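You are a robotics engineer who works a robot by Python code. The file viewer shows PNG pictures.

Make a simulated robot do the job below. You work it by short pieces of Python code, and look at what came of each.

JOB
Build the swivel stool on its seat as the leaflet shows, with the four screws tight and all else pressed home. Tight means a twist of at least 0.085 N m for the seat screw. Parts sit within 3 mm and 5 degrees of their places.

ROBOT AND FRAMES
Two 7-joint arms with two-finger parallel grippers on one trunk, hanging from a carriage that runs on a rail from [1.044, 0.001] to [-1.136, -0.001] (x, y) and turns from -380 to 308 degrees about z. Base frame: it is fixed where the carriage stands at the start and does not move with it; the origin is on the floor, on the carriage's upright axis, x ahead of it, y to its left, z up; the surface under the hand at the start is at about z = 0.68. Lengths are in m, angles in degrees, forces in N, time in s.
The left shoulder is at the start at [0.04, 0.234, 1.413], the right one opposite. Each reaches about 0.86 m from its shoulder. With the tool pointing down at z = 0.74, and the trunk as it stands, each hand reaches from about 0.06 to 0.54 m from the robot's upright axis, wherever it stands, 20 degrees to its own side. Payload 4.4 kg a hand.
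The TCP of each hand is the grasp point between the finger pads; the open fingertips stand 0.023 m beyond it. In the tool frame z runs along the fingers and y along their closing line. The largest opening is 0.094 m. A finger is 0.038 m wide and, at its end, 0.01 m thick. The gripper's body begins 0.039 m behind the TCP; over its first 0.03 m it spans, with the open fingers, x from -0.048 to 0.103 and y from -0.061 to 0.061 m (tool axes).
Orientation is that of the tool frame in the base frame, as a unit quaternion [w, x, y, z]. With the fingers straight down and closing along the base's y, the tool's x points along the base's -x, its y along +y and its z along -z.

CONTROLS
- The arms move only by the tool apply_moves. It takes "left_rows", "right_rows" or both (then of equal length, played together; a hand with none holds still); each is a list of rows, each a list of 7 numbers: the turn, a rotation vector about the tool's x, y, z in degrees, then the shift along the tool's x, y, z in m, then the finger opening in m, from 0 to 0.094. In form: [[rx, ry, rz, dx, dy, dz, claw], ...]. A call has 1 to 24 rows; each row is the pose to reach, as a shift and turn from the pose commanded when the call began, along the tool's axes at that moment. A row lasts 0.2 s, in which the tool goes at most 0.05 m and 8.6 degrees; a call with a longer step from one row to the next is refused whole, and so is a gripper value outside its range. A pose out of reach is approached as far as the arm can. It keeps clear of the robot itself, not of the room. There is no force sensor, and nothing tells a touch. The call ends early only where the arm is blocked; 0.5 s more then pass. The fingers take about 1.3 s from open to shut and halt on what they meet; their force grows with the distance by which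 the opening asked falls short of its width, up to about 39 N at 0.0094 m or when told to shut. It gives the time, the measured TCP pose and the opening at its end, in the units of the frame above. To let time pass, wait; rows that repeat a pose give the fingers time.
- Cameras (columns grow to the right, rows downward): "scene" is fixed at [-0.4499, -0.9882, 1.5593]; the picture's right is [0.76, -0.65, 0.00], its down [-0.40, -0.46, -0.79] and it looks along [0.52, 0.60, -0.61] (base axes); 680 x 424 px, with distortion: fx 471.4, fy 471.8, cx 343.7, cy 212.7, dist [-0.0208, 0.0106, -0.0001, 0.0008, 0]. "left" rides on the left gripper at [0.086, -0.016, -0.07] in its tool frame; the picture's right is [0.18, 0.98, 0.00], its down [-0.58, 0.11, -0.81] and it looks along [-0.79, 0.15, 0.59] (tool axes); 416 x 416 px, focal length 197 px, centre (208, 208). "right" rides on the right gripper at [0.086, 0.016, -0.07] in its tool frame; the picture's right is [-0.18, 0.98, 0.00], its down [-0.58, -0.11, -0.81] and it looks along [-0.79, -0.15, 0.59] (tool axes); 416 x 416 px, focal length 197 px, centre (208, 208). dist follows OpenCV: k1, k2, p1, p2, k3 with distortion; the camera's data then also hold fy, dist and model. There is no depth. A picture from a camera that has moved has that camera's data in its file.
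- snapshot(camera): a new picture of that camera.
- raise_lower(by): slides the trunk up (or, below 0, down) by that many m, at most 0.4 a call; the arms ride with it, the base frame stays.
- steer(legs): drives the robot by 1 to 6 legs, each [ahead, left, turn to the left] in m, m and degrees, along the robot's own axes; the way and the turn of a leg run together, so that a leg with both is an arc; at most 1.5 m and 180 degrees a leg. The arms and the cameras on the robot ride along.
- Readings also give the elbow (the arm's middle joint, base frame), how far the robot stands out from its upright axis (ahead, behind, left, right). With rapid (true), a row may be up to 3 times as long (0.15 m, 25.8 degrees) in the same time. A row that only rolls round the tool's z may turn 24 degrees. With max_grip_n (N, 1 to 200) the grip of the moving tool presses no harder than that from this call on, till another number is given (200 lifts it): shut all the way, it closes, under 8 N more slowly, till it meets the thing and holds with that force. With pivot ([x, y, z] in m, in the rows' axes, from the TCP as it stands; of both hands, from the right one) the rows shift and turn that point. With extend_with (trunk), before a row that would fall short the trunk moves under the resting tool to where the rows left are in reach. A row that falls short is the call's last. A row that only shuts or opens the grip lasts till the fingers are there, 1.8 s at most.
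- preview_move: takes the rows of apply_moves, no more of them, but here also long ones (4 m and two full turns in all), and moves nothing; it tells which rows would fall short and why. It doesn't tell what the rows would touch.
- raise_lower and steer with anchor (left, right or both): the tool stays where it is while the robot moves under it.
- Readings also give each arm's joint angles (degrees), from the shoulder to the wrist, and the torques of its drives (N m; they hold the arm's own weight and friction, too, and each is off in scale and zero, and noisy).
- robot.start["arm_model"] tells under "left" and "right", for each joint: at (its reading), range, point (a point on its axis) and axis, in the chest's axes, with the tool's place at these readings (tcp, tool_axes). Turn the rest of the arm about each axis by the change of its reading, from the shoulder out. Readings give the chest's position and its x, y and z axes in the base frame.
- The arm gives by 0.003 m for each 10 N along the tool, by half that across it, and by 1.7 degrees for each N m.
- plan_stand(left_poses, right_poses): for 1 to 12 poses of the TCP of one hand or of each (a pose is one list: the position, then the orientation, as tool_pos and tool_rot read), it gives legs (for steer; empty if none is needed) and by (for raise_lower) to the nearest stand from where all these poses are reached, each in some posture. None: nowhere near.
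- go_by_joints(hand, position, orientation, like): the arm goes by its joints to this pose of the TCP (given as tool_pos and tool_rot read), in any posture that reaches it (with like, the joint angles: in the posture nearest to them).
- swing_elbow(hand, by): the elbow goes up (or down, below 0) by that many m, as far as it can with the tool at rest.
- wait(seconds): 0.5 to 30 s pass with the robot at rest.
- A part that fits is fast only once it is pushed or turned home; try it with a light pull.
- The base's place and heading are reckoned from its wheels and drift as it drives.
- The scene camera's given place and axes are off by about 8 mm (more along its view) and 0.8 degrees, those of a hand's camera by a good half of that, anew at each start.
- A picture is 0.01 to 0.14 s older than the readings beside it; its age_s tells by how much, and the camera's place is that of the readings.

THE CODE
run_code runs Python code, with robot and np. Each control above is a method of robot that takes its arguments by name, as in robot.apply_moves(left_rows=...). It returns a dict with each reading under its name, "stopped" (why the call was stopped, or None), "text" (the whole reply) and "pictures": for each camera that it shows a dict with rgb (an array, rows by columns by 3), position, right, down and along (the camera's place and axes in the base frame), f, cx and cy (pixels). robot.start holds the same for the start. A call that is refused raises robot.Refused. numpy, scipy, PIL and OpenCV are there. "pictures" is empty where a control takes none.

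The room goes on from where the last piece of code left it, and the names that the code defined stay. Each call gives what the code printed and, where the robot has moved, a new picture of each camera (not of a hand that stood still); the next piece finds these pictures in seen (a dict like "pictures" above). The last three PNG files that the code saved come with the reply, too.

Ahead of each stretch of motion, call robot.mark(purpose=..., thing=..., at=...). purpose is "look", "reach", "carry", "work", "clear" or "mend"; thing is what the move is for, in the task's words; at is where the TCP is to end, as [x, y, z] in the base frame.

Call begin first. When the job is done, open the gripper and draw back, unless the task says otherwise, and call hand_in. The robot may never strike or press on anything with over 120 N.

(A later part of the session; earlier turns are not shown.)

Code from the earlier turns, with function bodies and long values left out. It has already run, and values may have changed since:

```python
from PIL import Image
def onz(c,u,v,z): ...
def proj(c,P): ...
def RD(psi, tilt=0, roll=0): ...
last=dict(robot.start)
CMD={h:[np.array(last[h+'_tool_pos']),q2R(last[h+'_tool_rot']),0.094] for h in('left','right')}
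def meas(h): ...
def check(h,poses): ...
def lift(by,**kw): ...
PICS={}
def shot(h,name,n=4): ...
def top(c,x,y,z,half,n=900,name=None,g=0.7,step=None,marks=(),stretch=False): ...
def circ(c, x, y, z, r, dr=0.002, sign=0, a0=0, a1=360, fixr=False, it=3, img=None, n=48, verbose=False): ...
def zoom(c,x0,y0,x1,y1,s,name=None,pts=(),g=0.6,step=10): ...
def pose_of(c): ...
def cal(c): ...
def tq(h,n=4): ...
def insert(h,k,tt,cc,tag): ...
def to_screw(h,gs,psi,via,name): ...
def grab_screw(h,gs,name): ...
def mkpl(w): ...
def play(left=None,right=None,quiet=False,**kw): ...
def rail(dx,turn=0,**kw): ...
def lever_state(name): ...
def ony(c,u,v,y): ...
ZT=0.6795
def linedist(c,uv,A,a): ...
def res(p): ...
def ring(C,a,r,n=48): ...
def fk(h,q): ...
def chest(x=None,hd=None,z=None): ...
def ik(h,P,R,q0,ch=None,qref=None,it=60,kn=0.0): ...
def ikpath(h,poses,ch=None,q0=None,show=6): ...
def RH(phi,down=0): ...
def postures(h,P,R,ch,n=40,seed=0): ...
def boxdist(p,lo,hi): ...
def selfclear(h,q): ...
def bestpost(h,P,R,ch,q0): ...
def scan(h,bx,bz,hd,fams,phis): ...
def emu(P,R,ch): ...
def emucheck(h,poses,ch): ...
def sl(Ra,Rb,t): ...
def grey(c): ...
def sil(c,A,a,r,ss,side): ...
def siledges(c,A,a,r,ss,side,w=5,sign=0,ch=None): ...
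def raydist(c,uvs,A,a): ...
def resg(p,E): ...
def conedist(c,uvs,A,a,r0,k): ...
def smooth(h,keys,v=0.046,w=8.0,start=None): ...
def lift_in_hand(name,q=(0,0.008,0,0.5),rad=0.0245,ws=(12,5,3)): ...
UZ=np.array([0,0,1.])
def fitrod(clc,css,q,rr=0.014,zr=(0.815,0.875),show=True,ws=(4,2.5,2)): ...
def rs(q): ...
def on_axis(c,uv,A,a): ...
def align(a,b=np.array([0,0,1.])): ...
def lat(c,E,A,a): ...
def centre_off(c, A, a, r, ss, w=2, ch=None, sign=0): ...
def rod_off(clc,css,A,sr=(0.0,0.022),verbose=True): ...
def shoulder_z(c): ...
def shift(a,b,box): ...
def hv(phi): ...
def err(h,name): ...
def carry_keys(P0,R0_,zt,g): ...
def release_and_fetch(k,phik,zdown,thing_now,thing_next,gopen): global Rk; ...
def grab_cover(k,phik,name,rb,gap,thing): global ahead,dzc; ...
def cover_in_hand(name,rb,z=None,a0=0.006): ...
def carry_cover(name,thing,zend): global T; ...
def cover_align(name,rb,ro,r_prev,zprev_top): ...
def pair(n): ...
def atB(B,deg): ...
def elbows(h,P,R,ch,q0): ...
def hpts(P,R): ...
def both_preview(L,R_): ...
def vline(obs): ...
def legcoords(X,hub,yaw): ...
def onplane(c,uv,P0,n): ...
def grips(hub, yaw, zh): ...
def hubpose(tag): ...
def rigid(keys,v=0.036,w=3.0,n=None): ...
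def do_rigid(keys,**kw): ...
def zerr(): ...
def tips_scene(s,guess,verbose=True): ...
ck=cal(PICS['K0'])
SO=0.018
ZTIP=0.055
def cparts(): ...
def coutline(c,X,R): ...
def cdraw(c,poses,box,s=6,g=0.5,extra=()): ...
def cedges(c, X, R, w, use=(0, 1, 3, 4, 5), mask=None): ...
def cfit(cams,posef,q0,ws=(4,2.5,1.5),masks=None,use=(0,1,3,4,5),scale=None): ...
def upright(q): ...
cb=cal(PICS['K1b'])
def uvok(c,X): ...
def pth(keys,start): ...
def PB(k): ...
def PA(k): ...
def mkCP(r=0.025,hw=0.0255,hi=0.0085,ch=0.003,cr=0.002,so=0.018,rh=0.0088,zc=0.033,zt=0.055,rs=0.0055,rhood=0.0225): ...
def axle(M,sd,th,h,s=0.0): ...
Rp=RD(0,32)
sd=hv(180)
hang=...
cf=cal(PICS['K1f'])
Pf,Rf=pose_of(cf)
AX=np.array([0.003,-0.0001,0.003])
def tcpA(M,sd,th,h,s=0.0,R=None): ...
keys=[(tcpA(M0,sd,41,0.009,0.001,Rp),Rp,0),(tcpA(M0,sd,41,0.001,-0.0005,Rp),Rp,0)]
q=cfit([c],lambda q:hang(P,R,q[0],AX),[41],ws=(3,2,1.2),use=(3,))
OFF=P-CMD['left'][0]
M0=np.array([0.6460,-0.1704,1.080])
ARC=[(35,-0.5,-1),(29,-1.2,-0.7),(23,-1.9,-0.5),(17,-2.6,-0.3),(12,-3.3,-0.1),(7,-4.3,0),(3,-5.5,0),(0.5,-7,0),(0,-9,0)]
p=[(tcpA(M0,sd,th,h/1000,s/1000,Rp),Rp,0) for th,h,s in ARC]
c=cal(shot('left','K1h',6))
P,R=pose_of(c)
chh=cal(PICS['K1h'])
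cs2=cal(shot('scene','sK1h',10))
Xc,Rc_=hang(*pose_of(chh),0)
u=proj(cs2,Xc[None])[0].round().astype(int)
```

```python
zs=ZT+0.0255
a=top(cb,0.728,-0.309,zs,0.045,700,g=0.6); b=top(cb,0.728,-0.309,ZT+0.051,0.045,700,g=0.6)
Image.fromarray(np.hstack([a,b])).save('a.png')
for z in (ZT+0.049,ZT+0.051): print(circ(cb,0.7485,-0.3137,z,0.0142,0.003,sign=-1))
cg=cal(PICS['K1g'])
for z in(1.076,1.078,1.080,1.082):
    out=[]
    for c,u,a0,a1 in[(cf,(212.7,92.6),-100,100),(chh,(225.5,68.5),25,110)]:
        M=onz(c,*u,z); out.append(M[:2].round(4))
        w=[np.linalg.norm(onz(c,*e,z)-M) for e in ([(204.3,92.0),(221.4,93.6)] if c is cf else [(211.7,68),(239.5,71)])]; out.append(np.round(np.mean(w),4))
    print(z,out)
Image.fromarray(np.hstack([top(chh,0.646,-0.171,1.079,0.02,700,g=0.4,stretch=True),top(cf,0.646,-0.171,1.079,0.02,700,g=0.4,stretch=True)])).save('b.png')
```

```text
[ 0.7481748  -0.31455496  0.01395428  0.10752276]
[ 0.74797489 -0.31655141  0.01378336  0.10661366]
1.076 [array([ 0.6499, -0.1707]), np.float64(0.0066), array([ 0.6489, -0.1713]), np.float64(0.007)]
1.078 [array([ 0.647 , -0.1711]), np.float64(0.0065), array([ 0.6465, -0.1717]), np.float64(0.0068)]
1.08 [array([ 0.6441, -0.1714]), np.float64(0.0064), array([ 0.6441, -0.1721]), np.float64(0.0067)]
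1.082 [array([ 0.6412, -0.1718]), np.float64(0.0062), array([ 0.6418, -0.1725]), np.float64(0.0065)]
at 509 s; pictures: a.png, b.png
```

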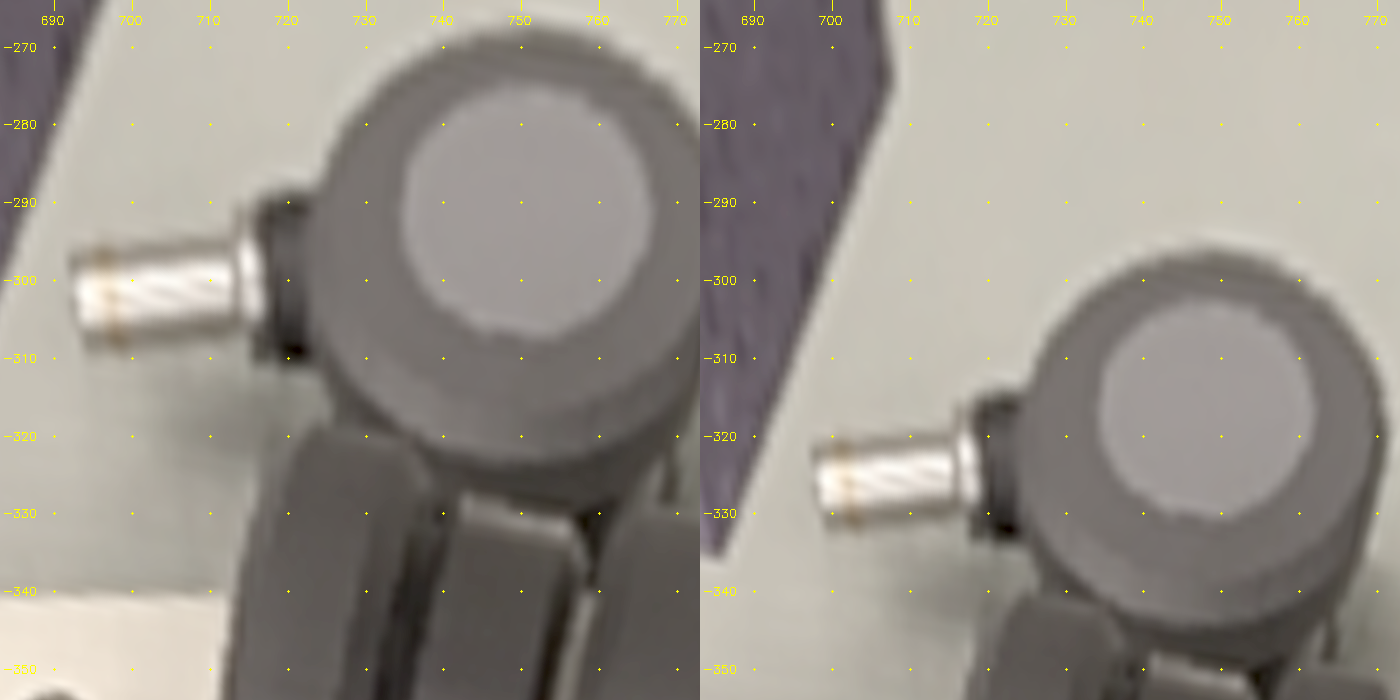

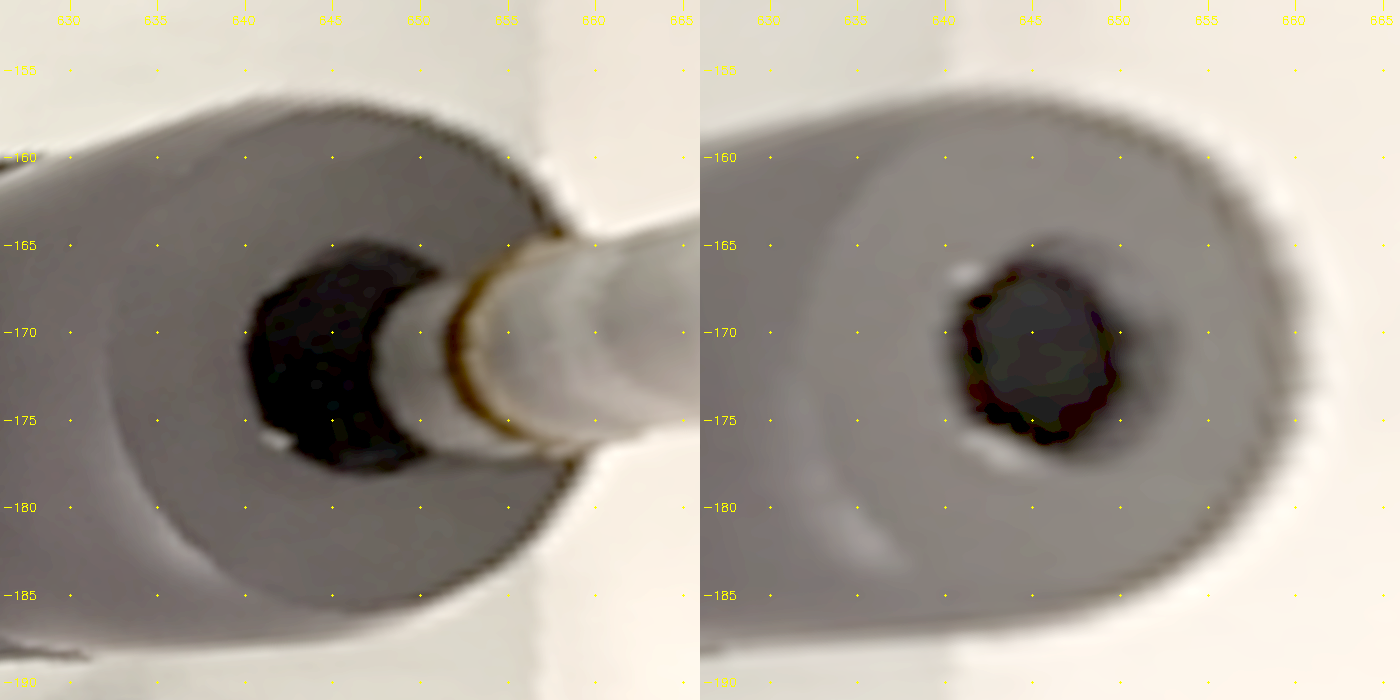

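```python
OFF=np.zeros(3); Mc=np.array([0.6448,-0.1710,1.0795])
# (theta, height, along = away from the camera) in mm
def arcrows(M,sd,R,pts,g=0): return [(tcpA(M,sd,th,h/1000,-x/1000,R),R,g) for th,h,x in pts]
p=arcrows(Mc,sd,Rp,[(5,-2,5),(7,1.5,5),(16,2.5,5),(26,2.5,4),(36,2.5,3),(44,2.5,1.5),(47,1.5,-0.5),(48,0,-1.5),(48,-1.5,-1.5),(48,-2.5,-1)])
print(((p[0][0]-CMD['left'][0])*1000).round(1),check('left',p))
robot.mark(purpose='mend',thing='caster 1',at=list(map(float,p[-1][0])))
play(left=p); c=cal(shot('left','K1i',6)); P,R=pose_of(c); M0=np.array([0.6462,-0.1714,1.079])
q=cfit([c],lambda q:hang(P,R,q[0],AX),[47],ws=(3,2,1.2),use=(3,))
Xc,Rc_=hang(P,R,q[0]); print('tip-mouth',((Xc+Rc_@[SO,0,ZTIP]-M0)*1000).round(1))
Image.fromarray(np.hstack([cdraw(c,[(Xc,Rc_)],(180,85,250,165),11,g=0.4,extra=[ring(M0,UZ,0.0065),ring(M0,UZ,0.0142)]),cdraw(c,[],(180,85,250,165),11,g=0.4)])).save('a.png')
```

```text
[0.5 0.1 8.1] every row is in reach
left t 510.9 P [ 0.6144 -0.1713  1.132 ] err mm [-1.5 -0.4  0.7] rot err [ 0.16 -0.05  0.28] g 0.0486
   q [64.6, -5.7, -135.5, 111.3, 66.3, -91.4, -145.9] tau [14.18, -3.54, 7.83, 2.83, 0.34, -0.29, -0.09] elbow [0.7675, -0.3307, 1.4243]
K1i cam-derived TCP - cmd [-2.  -0.4  1. ] [ 0.11 -0.02  0.37]
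fit [47.94] n 13 median px 0.26
tip-mouth [-2.8  0.9 -1.7]
at 511 s; pictures: scene, left, a.png
```

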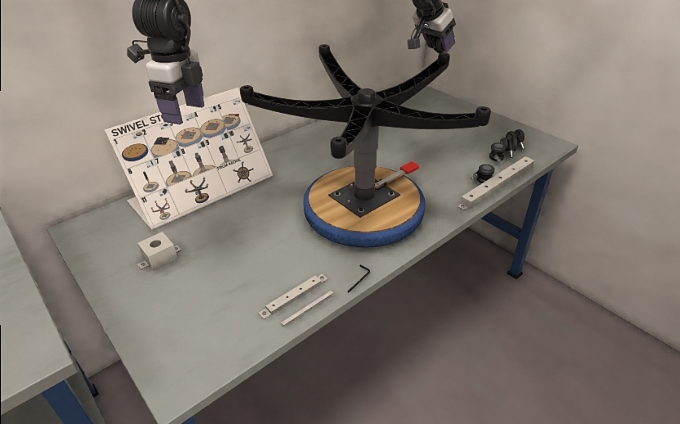

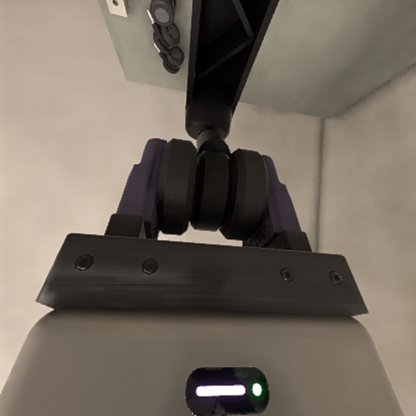

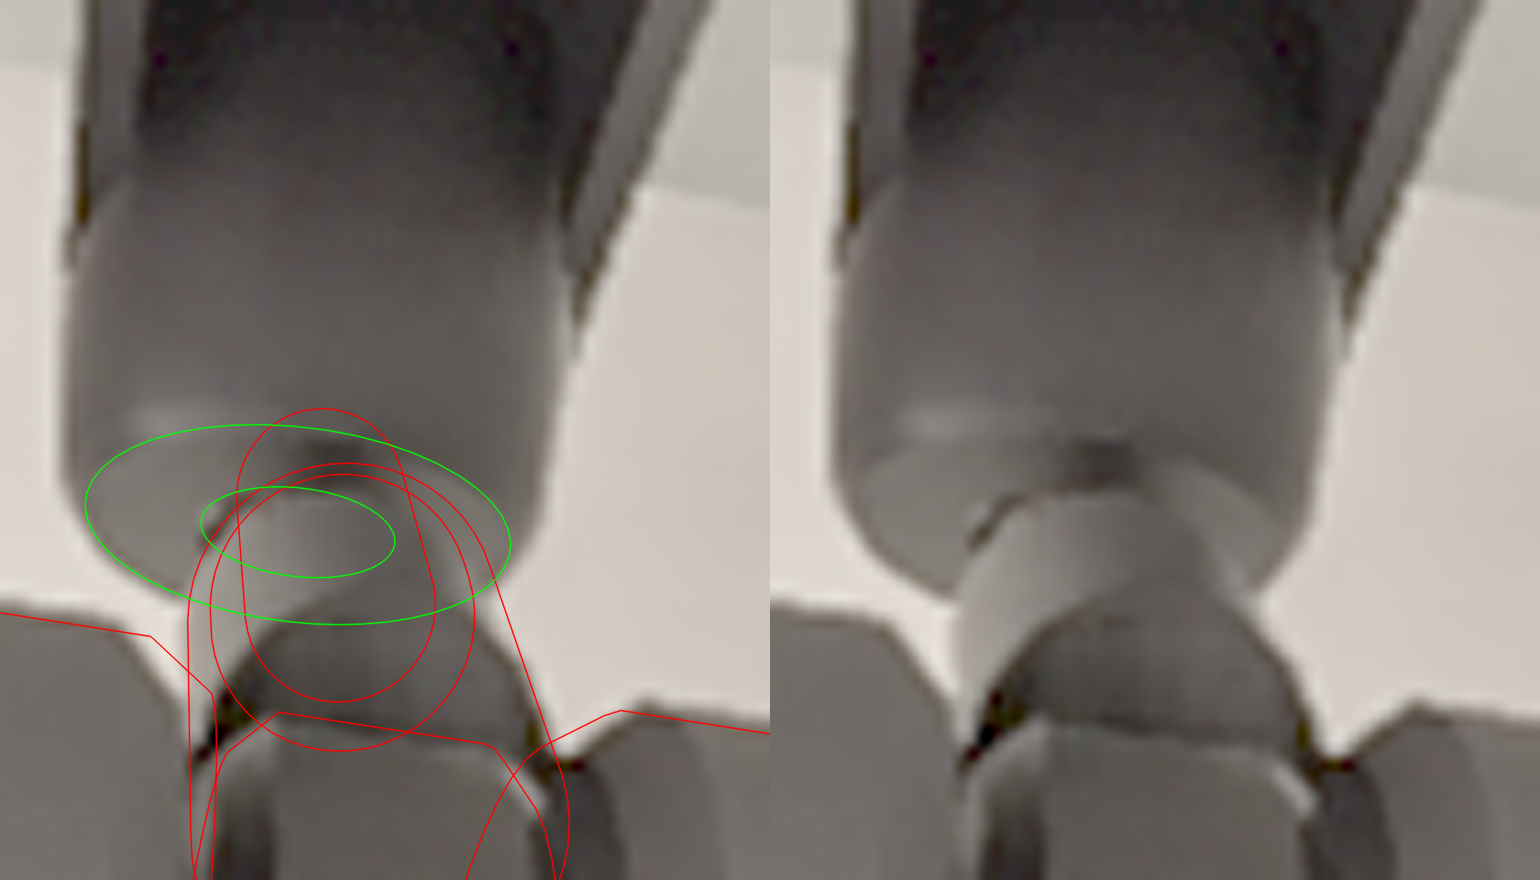

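```python
OFF=np.array([0,-0.0004,0.0008])
p=arcrows(M0,sd,Rp,[(50,-1.3,2.3),(44,-1.9,2.2),(37,-2.2,1.9),(30,-2.5,1.5),(22,-2.9,1.0)])
print(((p[0][0]-CMD['left'][0])*1000).round(1),check('left',p))
robot.mark(purpose='work',thing='caster 1',at=list(map(float,p[-1][0])))
play(left=p); c=cal(shot('left','K1j',6)); P,R=pose_of(c)
def look(c,th,M,name='a.png',ax=None,box=None):
    P,R=pose_of(c); Xc,Rc_=hang(P,R,th,ax); print('tip-mouth',((Xc+Rc_@[SO,0,ZTIP]-M)*1000).round(1))
    u=proj(c,M[None])[0].round().astype(int); box=box or (u[0]-35,max(0,u[1]-25),u[0]+35,max(0,u[1]-25)+80)
    Image.fromarray(np.hstack([cdraw(c,[(Xc,Rc_)],box,11,g=0.4,extra=[ring(M,UZ,0.0065),ring(M,UZ,0.0142)]),zoom(c,*box,11,g=0.4,step=5)])).save(name)
look(c,22,M0)
Image.fromarray(top(c,M0[0],M0[1],M0[2],0.02,700,g=0.4,stretch=True)).save('b.png')
```

```text
[ 3.   0.  -1.1] every row is in reach
left t 512.4 P [ 0.6439 -0.1709  1.1378] err mm [-0.3  0.   0.6] rot err [ 0.05 -0.05  0.25] g 0.0486
   q [66.6, -2.3, -137.0, 115.5, 64.6, -90.7, -145.0] tau [14.59, -2.4, 7.26, 3.69, 0.46, -0.3, -0.13] elbow [0.7947, -0.336, 1.4343]
K1j cam-derived TCP - cmd [-2.2 -0.6  1.7] [0.05 0.06 0.27]
tip-mouth [ 1.5  0.9 -3.2]
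at 512 s; pictures: scene, left, a.png, b.png
```

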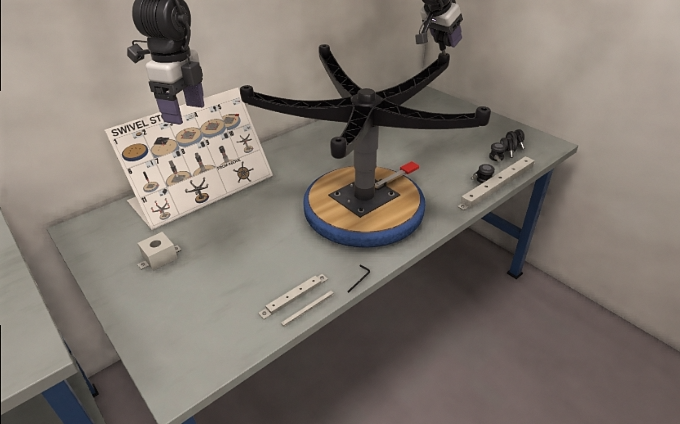

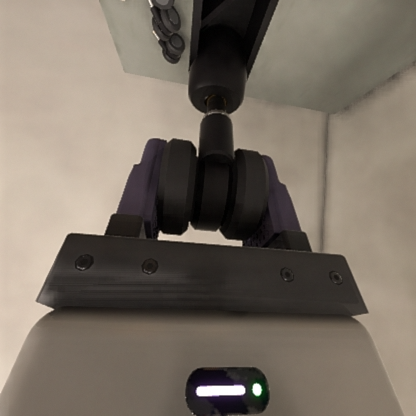

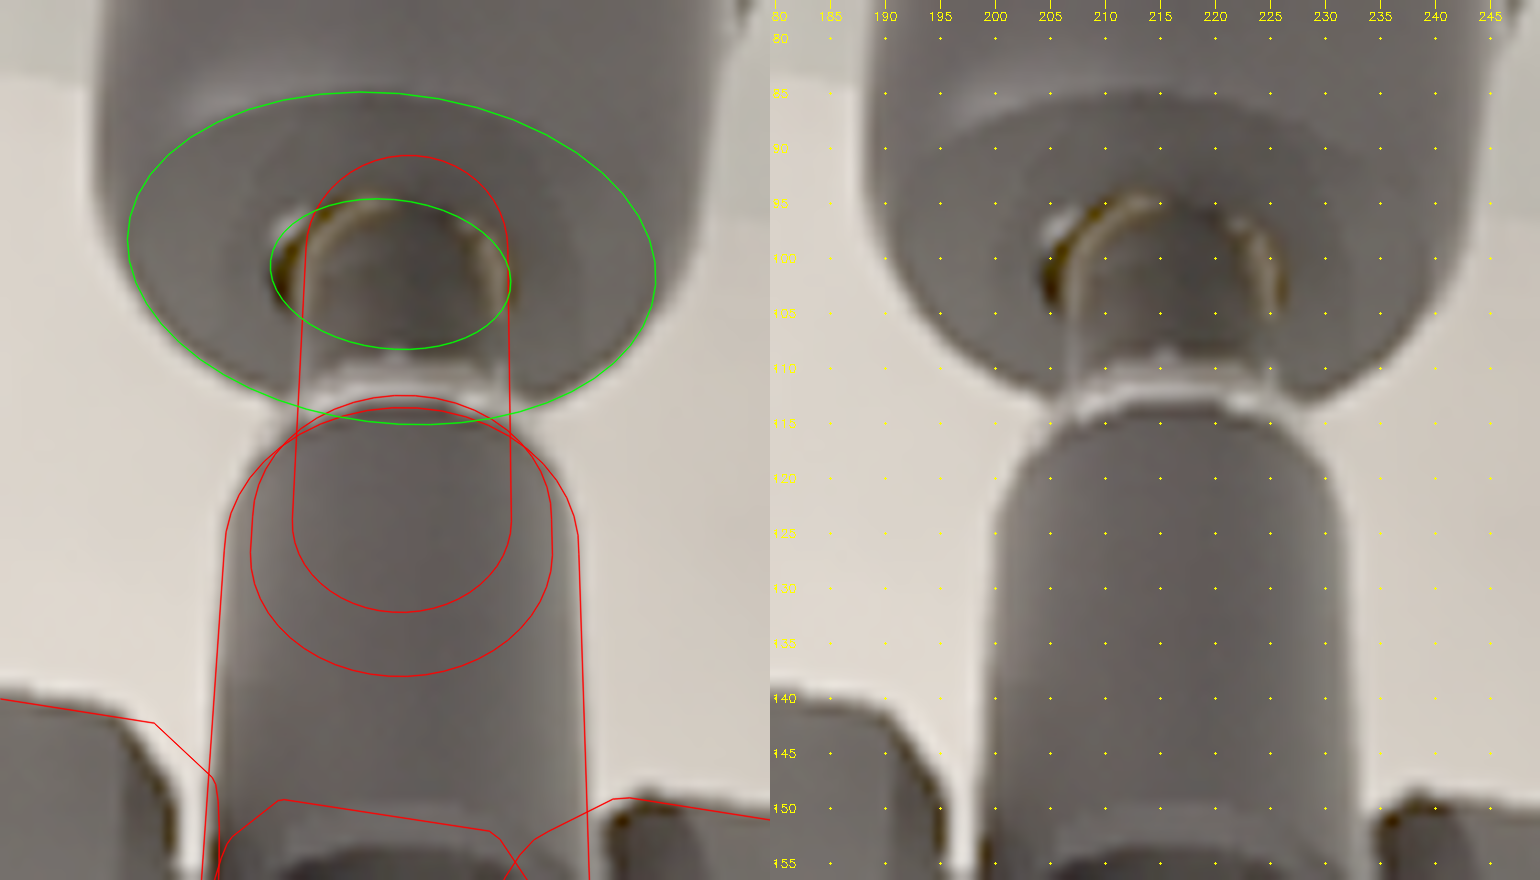

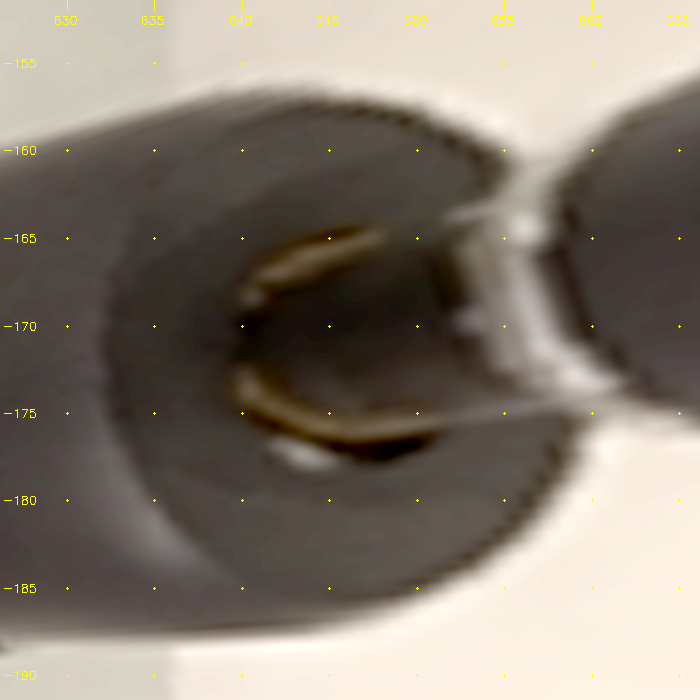

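```python
def zerr(h='left'): return (meas(h)[0]-CMD[h][0])*1000
p=arcrows(M0,sd,Rp,[(15,-4.2,0.6),(9,-5.8,0.2),(4,-8,0),(1,-11,0),(0,-13,0)])
robot.mark(purpose='work',thing='caster 1',at=list(map(float,tcpA(M0,sd,0,-0.022,0,Rp))))
play(left=p); e=zerr(); print(e)
if e[2]<3:
    play(left=arcrows(M0,sd,Rp,[(0,-17,0),(0,-20,0),(0,-22,0)]))
c=cal(shot('left','K1k',6)); look(c,0,M0)
```

```text
left t 513.7 P [ 0.6642 -0.1725  1.1266] err mm [-1.  -1.6  2.3] rot err [ 0.08 -0.27  0.14] g 0.0486
   q [66.4, -0.1, -139.4, 115.4, 62.0, -88.7, -145.7] tau [14.89, -2.15, 7.14, 3.05, 0.28, -0.35, 0.02] elbow [0.8075, -0.3356, 1.43]
[-0.9543865  -1.6         2.26609792]
left t 514.6 P [ 0.6669 -0.1723  1.1176] err mm [ 1.7 -1.4  2.3] rot err [-0.03 -0.41  0.11] g 0.0486
   q [65.7, -0.3, -139.9, 114.1, 61.5, -88.3, -146.1] tau [13.7, -3.66, 8.19, 2.32, -0.86, 0.59, 0.0] elbow [0.8093, -0.3306, 1.4292]
K1k cam-derived TCP - cmd [-0.4 -0.7  2.5] [ 0.1  -0.35  0.25]
tip-mouth [  2.5  -0.3 -20.9]
at 515 s; pictures: scene, left, a.png
```

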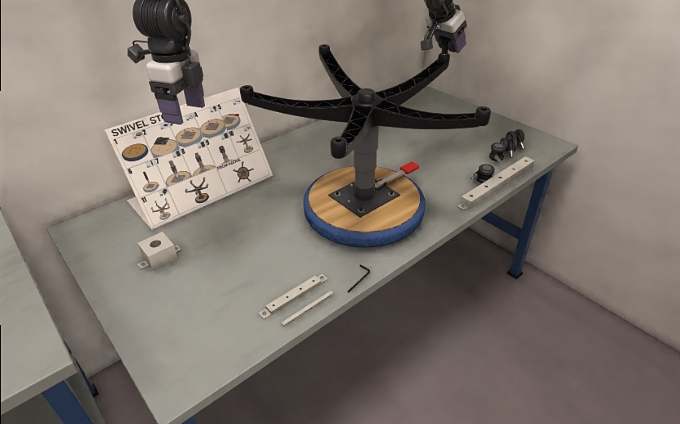

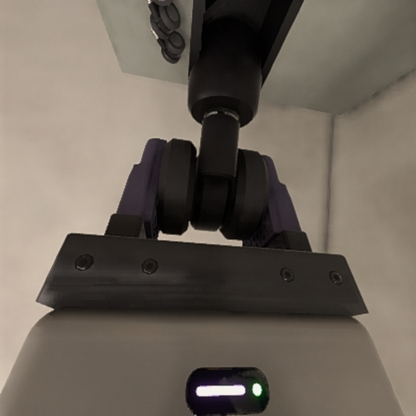

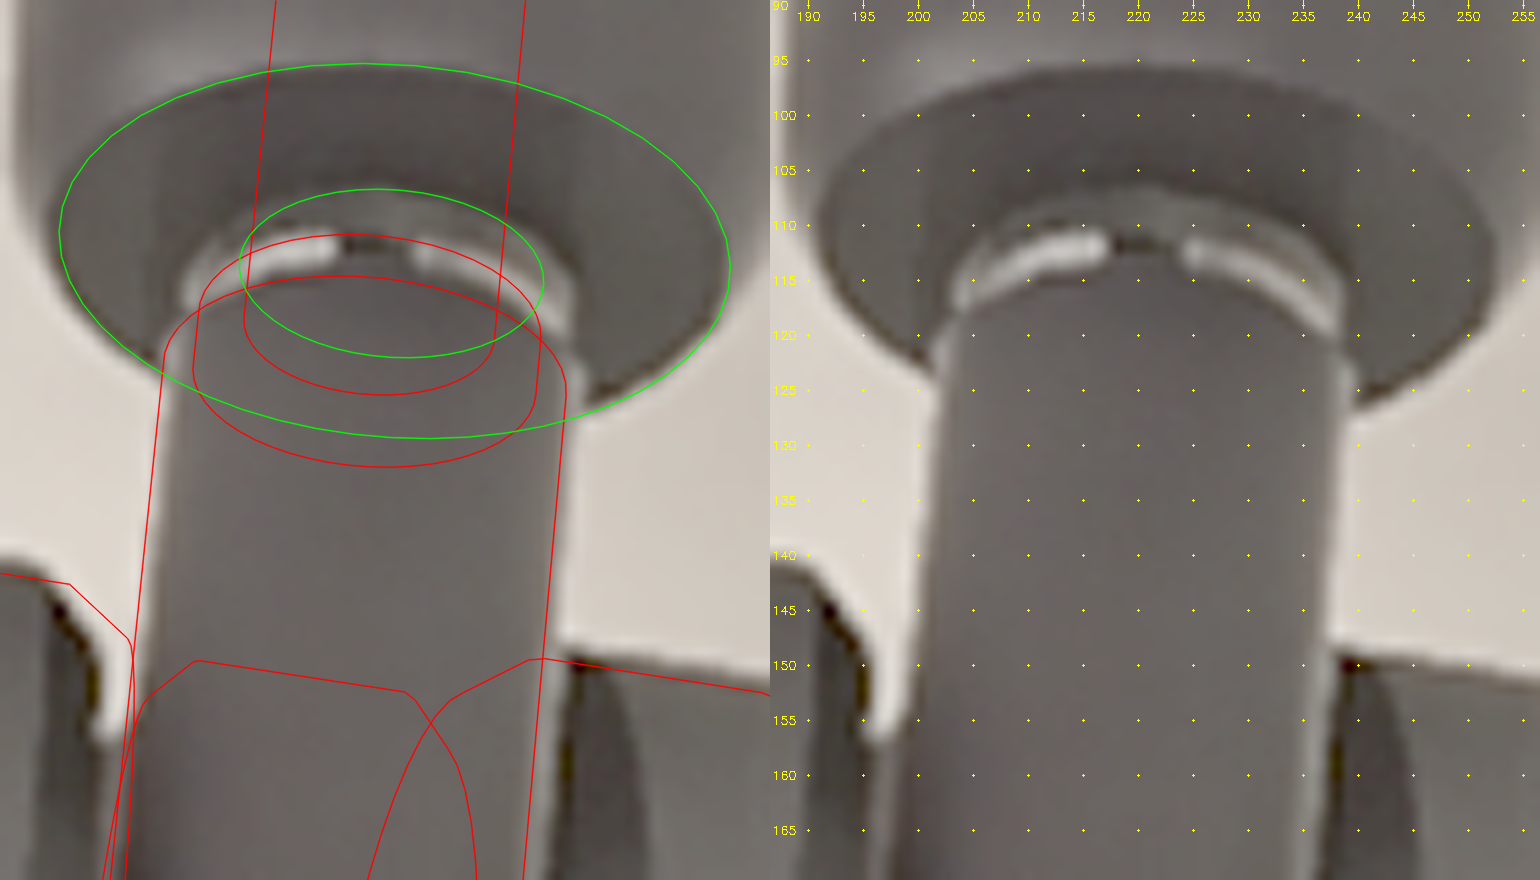

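```python
P0=CMD['left'][0].copy()
robot.mark(purpose='work',thing='caster 1',at=list(map(float,P0-UZ*0.002)))
play(left=[(P0+[0.0005,0,-0.003],Rp,0),(P0+[0.001,0,-0.006],Rp,0),(P0+[0.001,0,-0.0075],Rp,0)])
c=cal(shot('left','K1l',6)); look(c,0,M0)
shot('scene','sK1l',8); print([np.round(shift(PICS['sK1f'],PICS['sK1l'],b),2) for b in[(235,80,260,100),(330,130,350,160),(470,100,495,130),(315,38,335,60)]])
```

```text
left t 515.2 P [ 0.6674 -0.1722  1.1171] err mm [ 1.2 -1.3  9.3] rot err [-0.03 -0.27  0.11] g 0.0486
   q [63.6, 2.3, -137.2, 114.4, 59.5, -91.6, -147.8] tau [10.58, -1.77, 5.47, -1.6, -1.67, 1.97, -0.09] elbow [0.8214, -0.3232, 1.4172]
K1l cam-derived TCP - cmd [-1.4 -1.1 10.7] [ 0.06 -0.14  0.24]
tip-mouth [  2.9  -0.3 -21.1]
[array([ 0.17, -0.23], dtype=float32), array([ 0.13, -0.28], dtype=float32), array([0.11, 0.09], dtype=float32), array([0.23, 0.05], dtype=float32)]
at 515 s; pictures: scene, a.png
```

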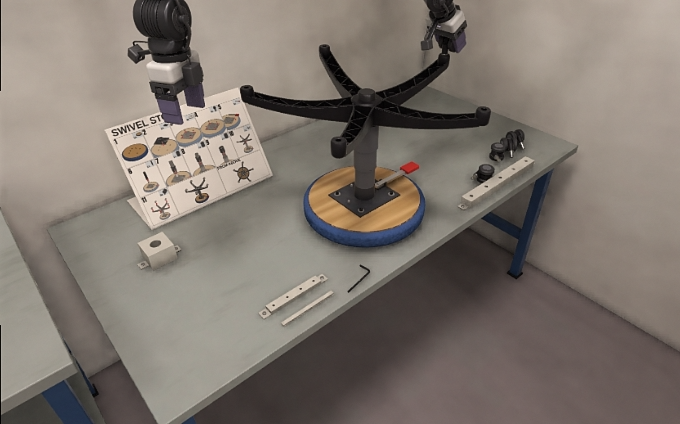

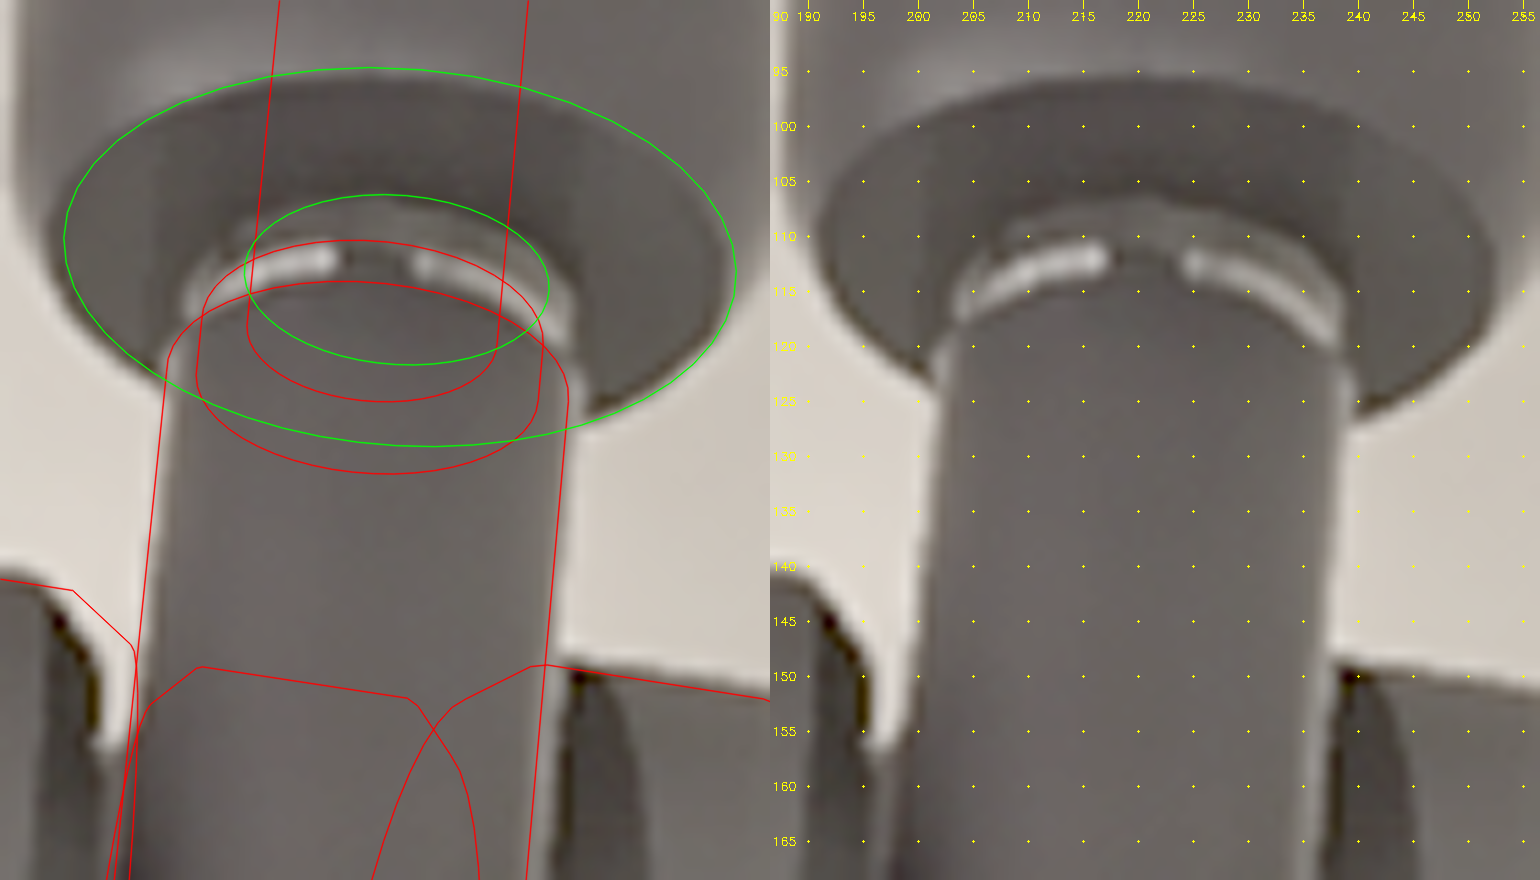

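```python
Pp=np.array([P0[0]+0.0012,P0[1]-0.0003,1.1196])
robot.mark(purpose='work',thing='caster 1',at=list(map(float,Pp)))
play(left=[((CMD['left'][0]+Pp)/2,Rp,0),(Pp,Rp,0)])
c=cal(shot('left','K1m',6)); look(c,0,M0); print('boss shift px',shift(PICS['K1l'],PICS['K1m'],(188,92,255,106)),'collar',shift(PICS['K1l'],PICS['K1m'],(203,108,238,122)))
```

```text
left t 515.9 P [ 0.6666 -0.1721  1.1181] err mm [ 0.2 -0.9 -1.5] rot err [ 0.05 -0.05  0.25] g 0.0486
   q [63.9, 2.5, -137.2, 114.9, 59.5, -91.6, -147.6] tau [16.76, -2.73, 8.18, 5.62, 1.07, -1.17, 0.01] elbow [0.8199, -0.3216, 1.4148]
K1m cam-derived TCP - cmd [-1.2 -0.2 -0.4] [ 0.07 -0.02  0.18]
tip-mouth [  2.4  -0.1 -20.2]
boss shift px [ 0.00916385 -0.10400268] collar [ 0.87345487 -0.1906814 ]
at 516 s; pictures: scene, a.png
```

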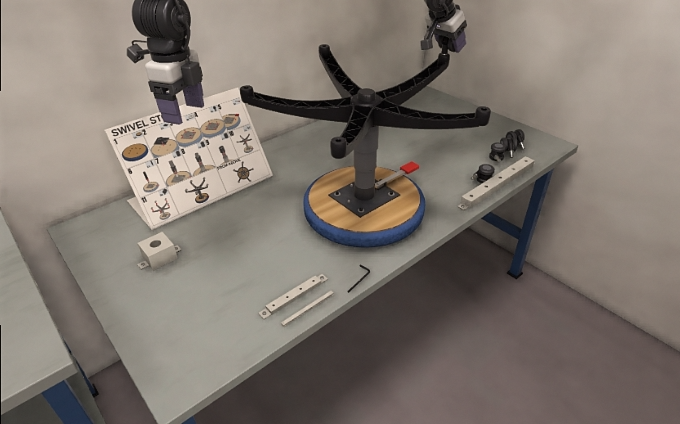

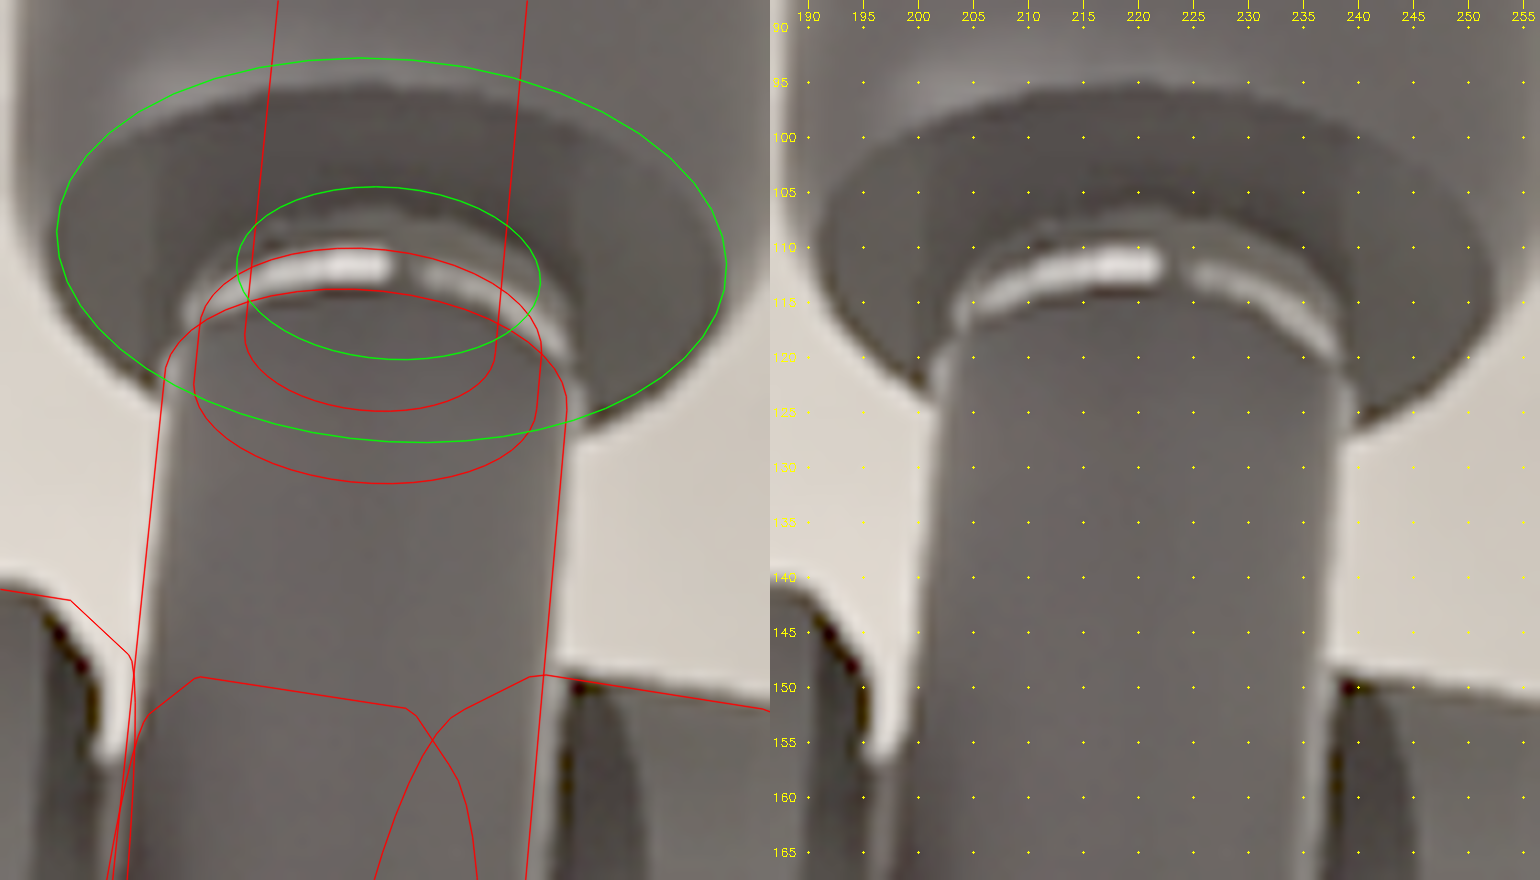

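```python
ce=cal(PICS['K1e2'])
for z in(0.727,0.729,0.731):
    print(z,[circ(c,*onz(c,*proj(c,np.array([[0.748,-0.315,0.729]]))[0],z)[:2],z,0.014,0.003,sign=-1,**kw).round(4) for c,kw in[(cb,{}),(ck,dict(a0=0,a1=360))]])
def gripB(Cw,psi,zc=0.710,beta=45):
    R=RD(psi,-beta); corner=np.array([Cw[0],Cw[1],zc]); return corner-R@np.array([-0.019,0,0.0238]),R
K2=np.array([0.748,-0.3155])
for psi in(-20,5,25):
  Pg,Rg=gripB(K2,psi)
  for z in(1.50,1.47,1.44):
    d=UZ*(1.6015-z)
    keys=[(CMD['left'][0]+UZ*0.055,Rp,0.066),(np.array([0.74,-0.30,1.15]),RD(psi*0.5,-5),0.07),(Pg+UZ*0.06+d,Rg,0.07),(Pg+d,Rg,0.07)]
    p=smooth('left',keys); o=ikpath('left',p,show=0)
    print(psi,z,len(p),check('left',p)[:110],o[-1][0].round(0),o[-1][2][3].round(2))
```

```text
0.727 [array([ 0.7483, -0.3131,  0.0141,  0.1084]), array([ 0.749 , -0.3134,  0.0141,  0.1026])]
0.729 [array([ 0.7481, -0.3151,  0.0139,  0.1073]), array([ 0.7489, -0.3143,  0.014 ,  0.1023])]
0.731 [array([ 0.7479, -0.3171,  0.0137,  0.1063]), array([ 0.7488, -0.3152,  0.0139,  0.102 ])]
-20 1.5 14 left hand would fall short: row 6, 7, 8, 9, 10, 11, 12, 13, 14 (row 6: joint 3, 7 at its end (1 is at the shou [  33.   10. -114.   20.  -24.   51. -149.] [ 0.84 -0.18  1.28]
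-20 1.47 13 left hand would fall short: row 6, 7, 8, 9, 10, 11, 12, 13 (row 6: joint 3, 7 at its end (1 is at the shoulder [  35.    9. -122.   18.  -16.   55. -149.] [ 0.84 -0.19  1.29]
-20 1.44 13 left hand would fall short: row 6, 7, 8, 9, 10, 11, 12, 13 (row 6: joint 3, 7 at its end (1 is at the shoulder [  39.   15. -120.   32.  -21.   51. -145.] [ 0.88 -0.21  1.31]
5 1.5 14 left hand would fall short: row 14 (row 14: the arm is stretched; short by 0.019 m and 0.0 degrees; the last p [  32.    7. -144.   16.   31.   47. -153.] [ 0.83 -0.17  1.27]
5 1.47 13 every row is in reach [  38.   11. -145.   29.   34.   42. -157.] [ 0.86 -0.2   1.3 ]
5 1.44 13 every row is in reach [  46.   17. -145.   47.   37.   35. -164.] [ 0.9  -0.23  1.33]
25 1.5 14 every row is in reach [  26.    8. -124.   12.   28.   41. -152.] [ 0.82 -0.14  1.26]
25 1.47 13 every row is in reach [  33.   21. -118.   42.   29.   26. -161.] [ 0.91 -0.16  1.29]
25 1.44 13 every row is in reach [  36.   27. -115.   56.   28.   19. -163.] [ 0.95 -0.16  1.31]
at 516 s; pictures: scene
```

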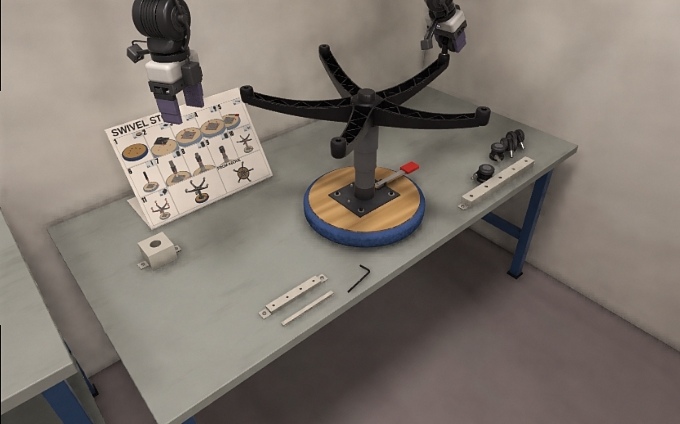

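```python
K2=np.array([0.7485,-0.3138]); Pg,Rg=gripB(K2,18,0.709); dz=0.132
Pn=np.array([Pp[0],Pp[1],1.1175])
p=[(Pn,Rp,0.068),(Pn,Rp,0.068)]
keys=[(Pn+[0,0,0.035]-Rp[:,2]*0.02,Rp,0.068),(np.array([0.70,-0.255,1.175]),RD(8,8),0.07),(np.array([0.765,-0.31,1.06]),RD(15,-25),0.07),(Pg+UZ*(0.05+dz),Rg,0.07)]
p2=smooth('left',keys,start=p[-1]); t=check('left',p+p2); print(len(p2),t)
o=ikpath('left',p2,show=6)
cw=np.array([0.6645,-0.1714,1.112]); print('gap to caster 1',[round(float(np.linalg.norm(hpts(P_,R_)-cw,axis=1).min()),3) for P_,R_,_ in p2])
if t.startswith('every'):
    robot.mark(purpose='clear',thing='caster 1',at=list(map(float,keys[0][0])))
    play(left=p[:1]); print(last['left_gripper_width'])
```

```text
12 every row is in reach
0 P [ 0.657 -0.171  1.161] q [  67.    2. -134.  121.   63.  -95. -145.] err 0.000 elbow [ 0.82 -0.33  1.44] wrist [ 0.57 -0.17  1.3 ]
2 P [ 0.675 -0.212  1.174] q [  73.   13. -131.  125.   57.  -84. -150.] err 0.000 elbow [ 0.89 -0.33  1.47] wrist [ 0.62 -0.21  1.33]
4 P [ 0.708 -0.264  1.172] q [  76.   27. -129.  124.   52.  -66. -160.] err 0.000 elbow [ 0.98 -0.3   1.5 ] wrist [ 0.7  -0.27  1.33]
7 P [ 0.761 -0.306  1.089] q [  70.   39. -132.  108.   43.  -29. -170.] err 0.000 elbow [ 1.03 -0.24  1.48] wrist [ 0.81 -0.29  1.24]
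9 P [ 0.764 -0.312  1.009] q [  58.   37. -130.   89.   38.   -4. -170.] err 0.000 elbow [ 1.02 -0.22  1.42] wrist [ 0.85 -0.29  1.14]
11 P [ 0.752 -0.313  0.921] q [  44.   27. -128.   61.   36.   21. -168.] err 0.000 elbow [ 0.95 -0.2   1.34] wrist [ 0.86 -0.28  1.04]
gap to caster 1 [0.059, 0.056, 0.037, 0.042, 0.058, 0.071, 0.09, 0.105, 0.111, 0.126, 0.143, 0.156]
left t 516.7 P [ 0.6668 -0.1712  1.1189] err mm [0.4 0.  1.4] rot err [ 0.05 -0.05  0.25] g 0.0675
   q [63.9, 2.6, -137.3, 114.9, 59.5, -91.6, -147.6] tau [14.38, -2.9, 7.07, 3.5, 0.37, -0.33, -0.03] elbow [0.8243, -0.3237, 1.4178]
0.0675
at 517 s; pictures: scene, left
```

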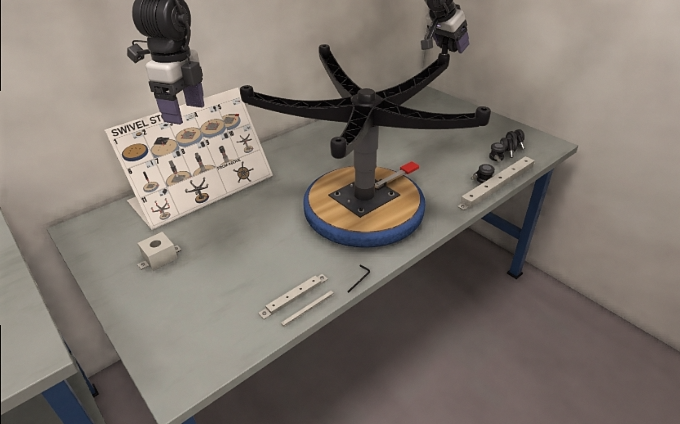

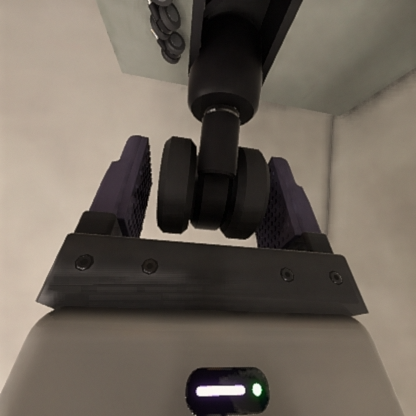

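```python
keys=[(Pn+[0,0,0.048]-Rp[:,2]*0.02,Rp,0.068),(np.array([0.70,-0.255,1.188]),RD(10,8),0.07),(np.array([0.765,-0.31,1.065]),RD(17,-25),0.07),(Pg+UZ*(0.05+dz),Rg,0.07)]
p2=smooth('left',keys); t=check('left',p2); print(len(p2),t,[round(float(np.linalg.norm(hpts(P_,R_)-cw,axis=1).min()),3) for P_,R_,_ in p2])
if t.startswith('every'):
    robot.mark(purpose='reach',thing='caster 2',at=list(map(float,Pg)))
    if play(left=p2):
        lift(-dz); CMD['left'][2]=0.07
        c=cal(shot('left','K2a',6))
        r_=circ(c,K2[0],K2[1],0.7283,0.014,0.004,sign=-1,verbose=True)
        Image.fromarray(top(c,0.74,-0.314,0.7283,0.06,800,g=0.6,marks=[r_[:3]])).save('a.png')
```

```text
13 every row is in reach [0.058, 0.068, 0.054, 0.048, 0.06, 0.069, 0.079, 0.095, 0.107, 0.112, 0.127, 0.144, 0.156]
left t 519.9 P [ 0.7523 -0.3154  0.9242] err mm [ 0.6 -2.6  2.9] rot err [ 0.11 -0.37  0.16] g 0.0704
   q [39.2, 29.4, -116.0, 60.8, 12.1, 18.1, -151.8] tau [13.92, 3.66, 6.4, 1.41, 0.27, 0.68, -0.04] elbow [0.9636, -0.1783, 1.3308]
t: 522.1
left_tool_pos: [0.752, -0.3148, 0.7912]
left_tool_rot: [-0.374, -0.145, 0.914, -0.059]
left_gripper_width: 0.0704
left_joint angles: [39.2, 29.4, -115.9, 60.8, 12.2, 18.0, -151.7]
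left_joint torques: [13.46, 3.64, 5.64, 0.88, 0.17, 0.77, -0.01]
left_elbow: [0.9661, -0.1767, 1.1988]
right_tool_pos: [-0.1116, -0.1292, 1.0226]
right_tool_rot: [0.002, 0.499, 0.867, -0.002]
right_gripper_width: 0.0659
right_joint angles: [21.0, 101.1, -109.7, 96.9, -23.1, 3.8, 88.6]
right_joint torques: [-0.71, 18.4, -0.32, -1.95, 0.08, -0.2, -0.04]
right_elbow: [-0.0616, -0.1135, 1.5057]
trunk travel left (down, up): [-0.608, 0.162]
robot x, y, heading: [0.5362, 0.0022, -80.4]
stands out: [0.398, 0.094, 0.474, 0.714]
chest position: [0.5345, 0.001, 1.4709]
chest axes: [[0.1653, -0.9863, 0.0], [0.9863, 0.1653, -0.0001], [0.0001, 0.0001, 1.0]]
K2a cam-derived TCP - cmd [-2.2 -1.3  1.1] [-0.06  0.07  0.28]
circle 0.7466 -0.3156 r 0.0138 res 0.09
at 522 s; pictures: scene, right, left, a.png
```

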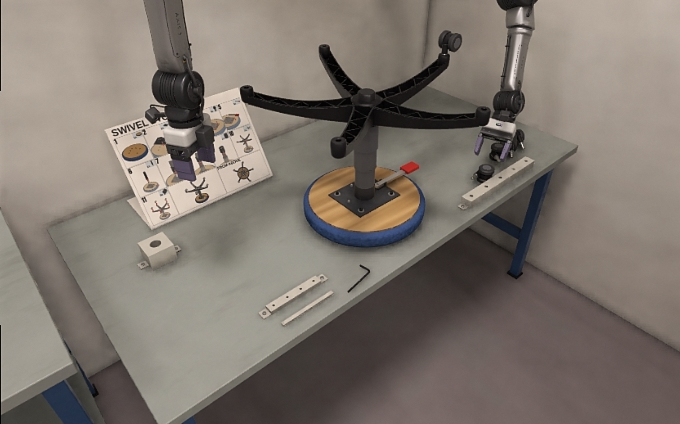

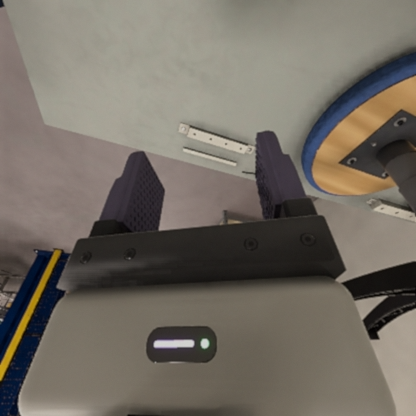

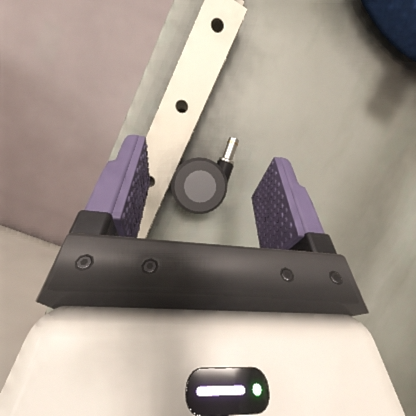

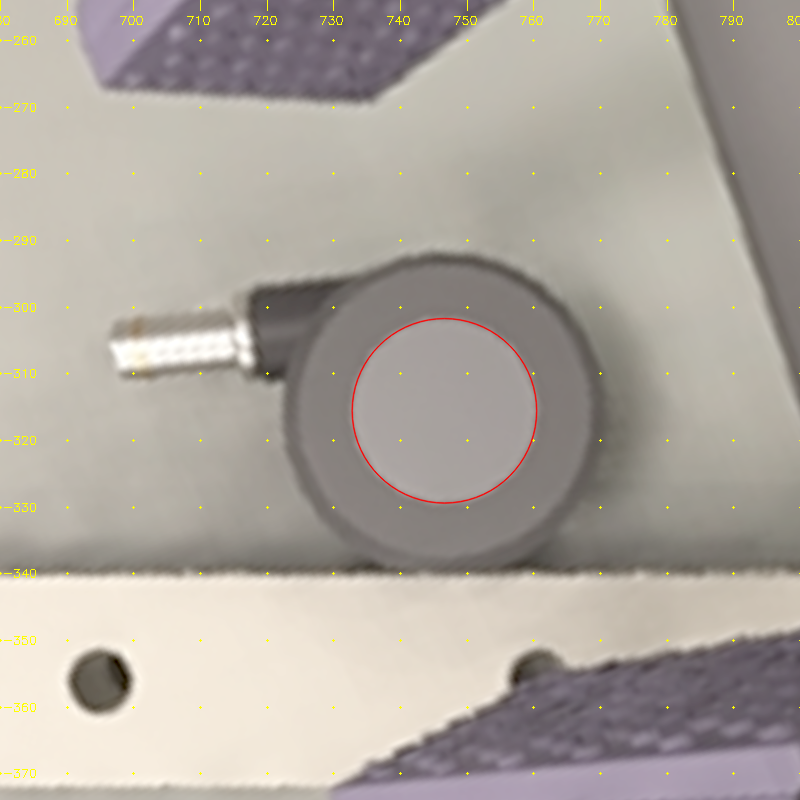

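```python
Pg,Rg=gripB([0.7477,-0.3146],18,0.7085)
p=smooth('left',[(Pg+UZ*0.012,Rg,0.066),(Pg,Rg,0.064)],v=0.018); print(len(p),check('left',p))
play(left=p); c=cal(shot('left','K2b',6)); P,R=pose_of(c); print('corner',P+R@[-0.019,0,0.0238])
r_=circ(c,0.7466,-0.3156,0.7283,0.014,0.004,sign=-1,verbose=True); print('cap in tool',(np.r_[r_[:2],0.7283]-P)@R*1000)
Image.fromarray(zoom(c,120,90,310,260,5,g=0.6)).save('a.png')
```

```text
3 every row is in reach
left t 523.7 P [ 0.7512 -0.3139  0.742 ] err mm [ 0.3 -0.3  3.2] rot err [-0.06  0.12 -0.05] g 0.0627
   q [32.2, 19.4, -113.9, 37.7, 10.9, 30.2, -151.1] tau [13.86, 2.3, 4.93, -0.07, 0.26, 0.73, -0.1] elbow [0.903, -0.1647, 1.1592]
K2b cam-derived TCP - cmd [-1.2 -1.6  1. ] [-0.14  0.18  0.07]
corner [ 0.74726682 -0.31482227  0.70981481]
circle 0.7469 -0.3151 r 0.0139 res 0.05
cap in tool [-5.62127911 -0.15908279 11.0381471 ]
at 524 s; pictures: scene, left, a.png
```

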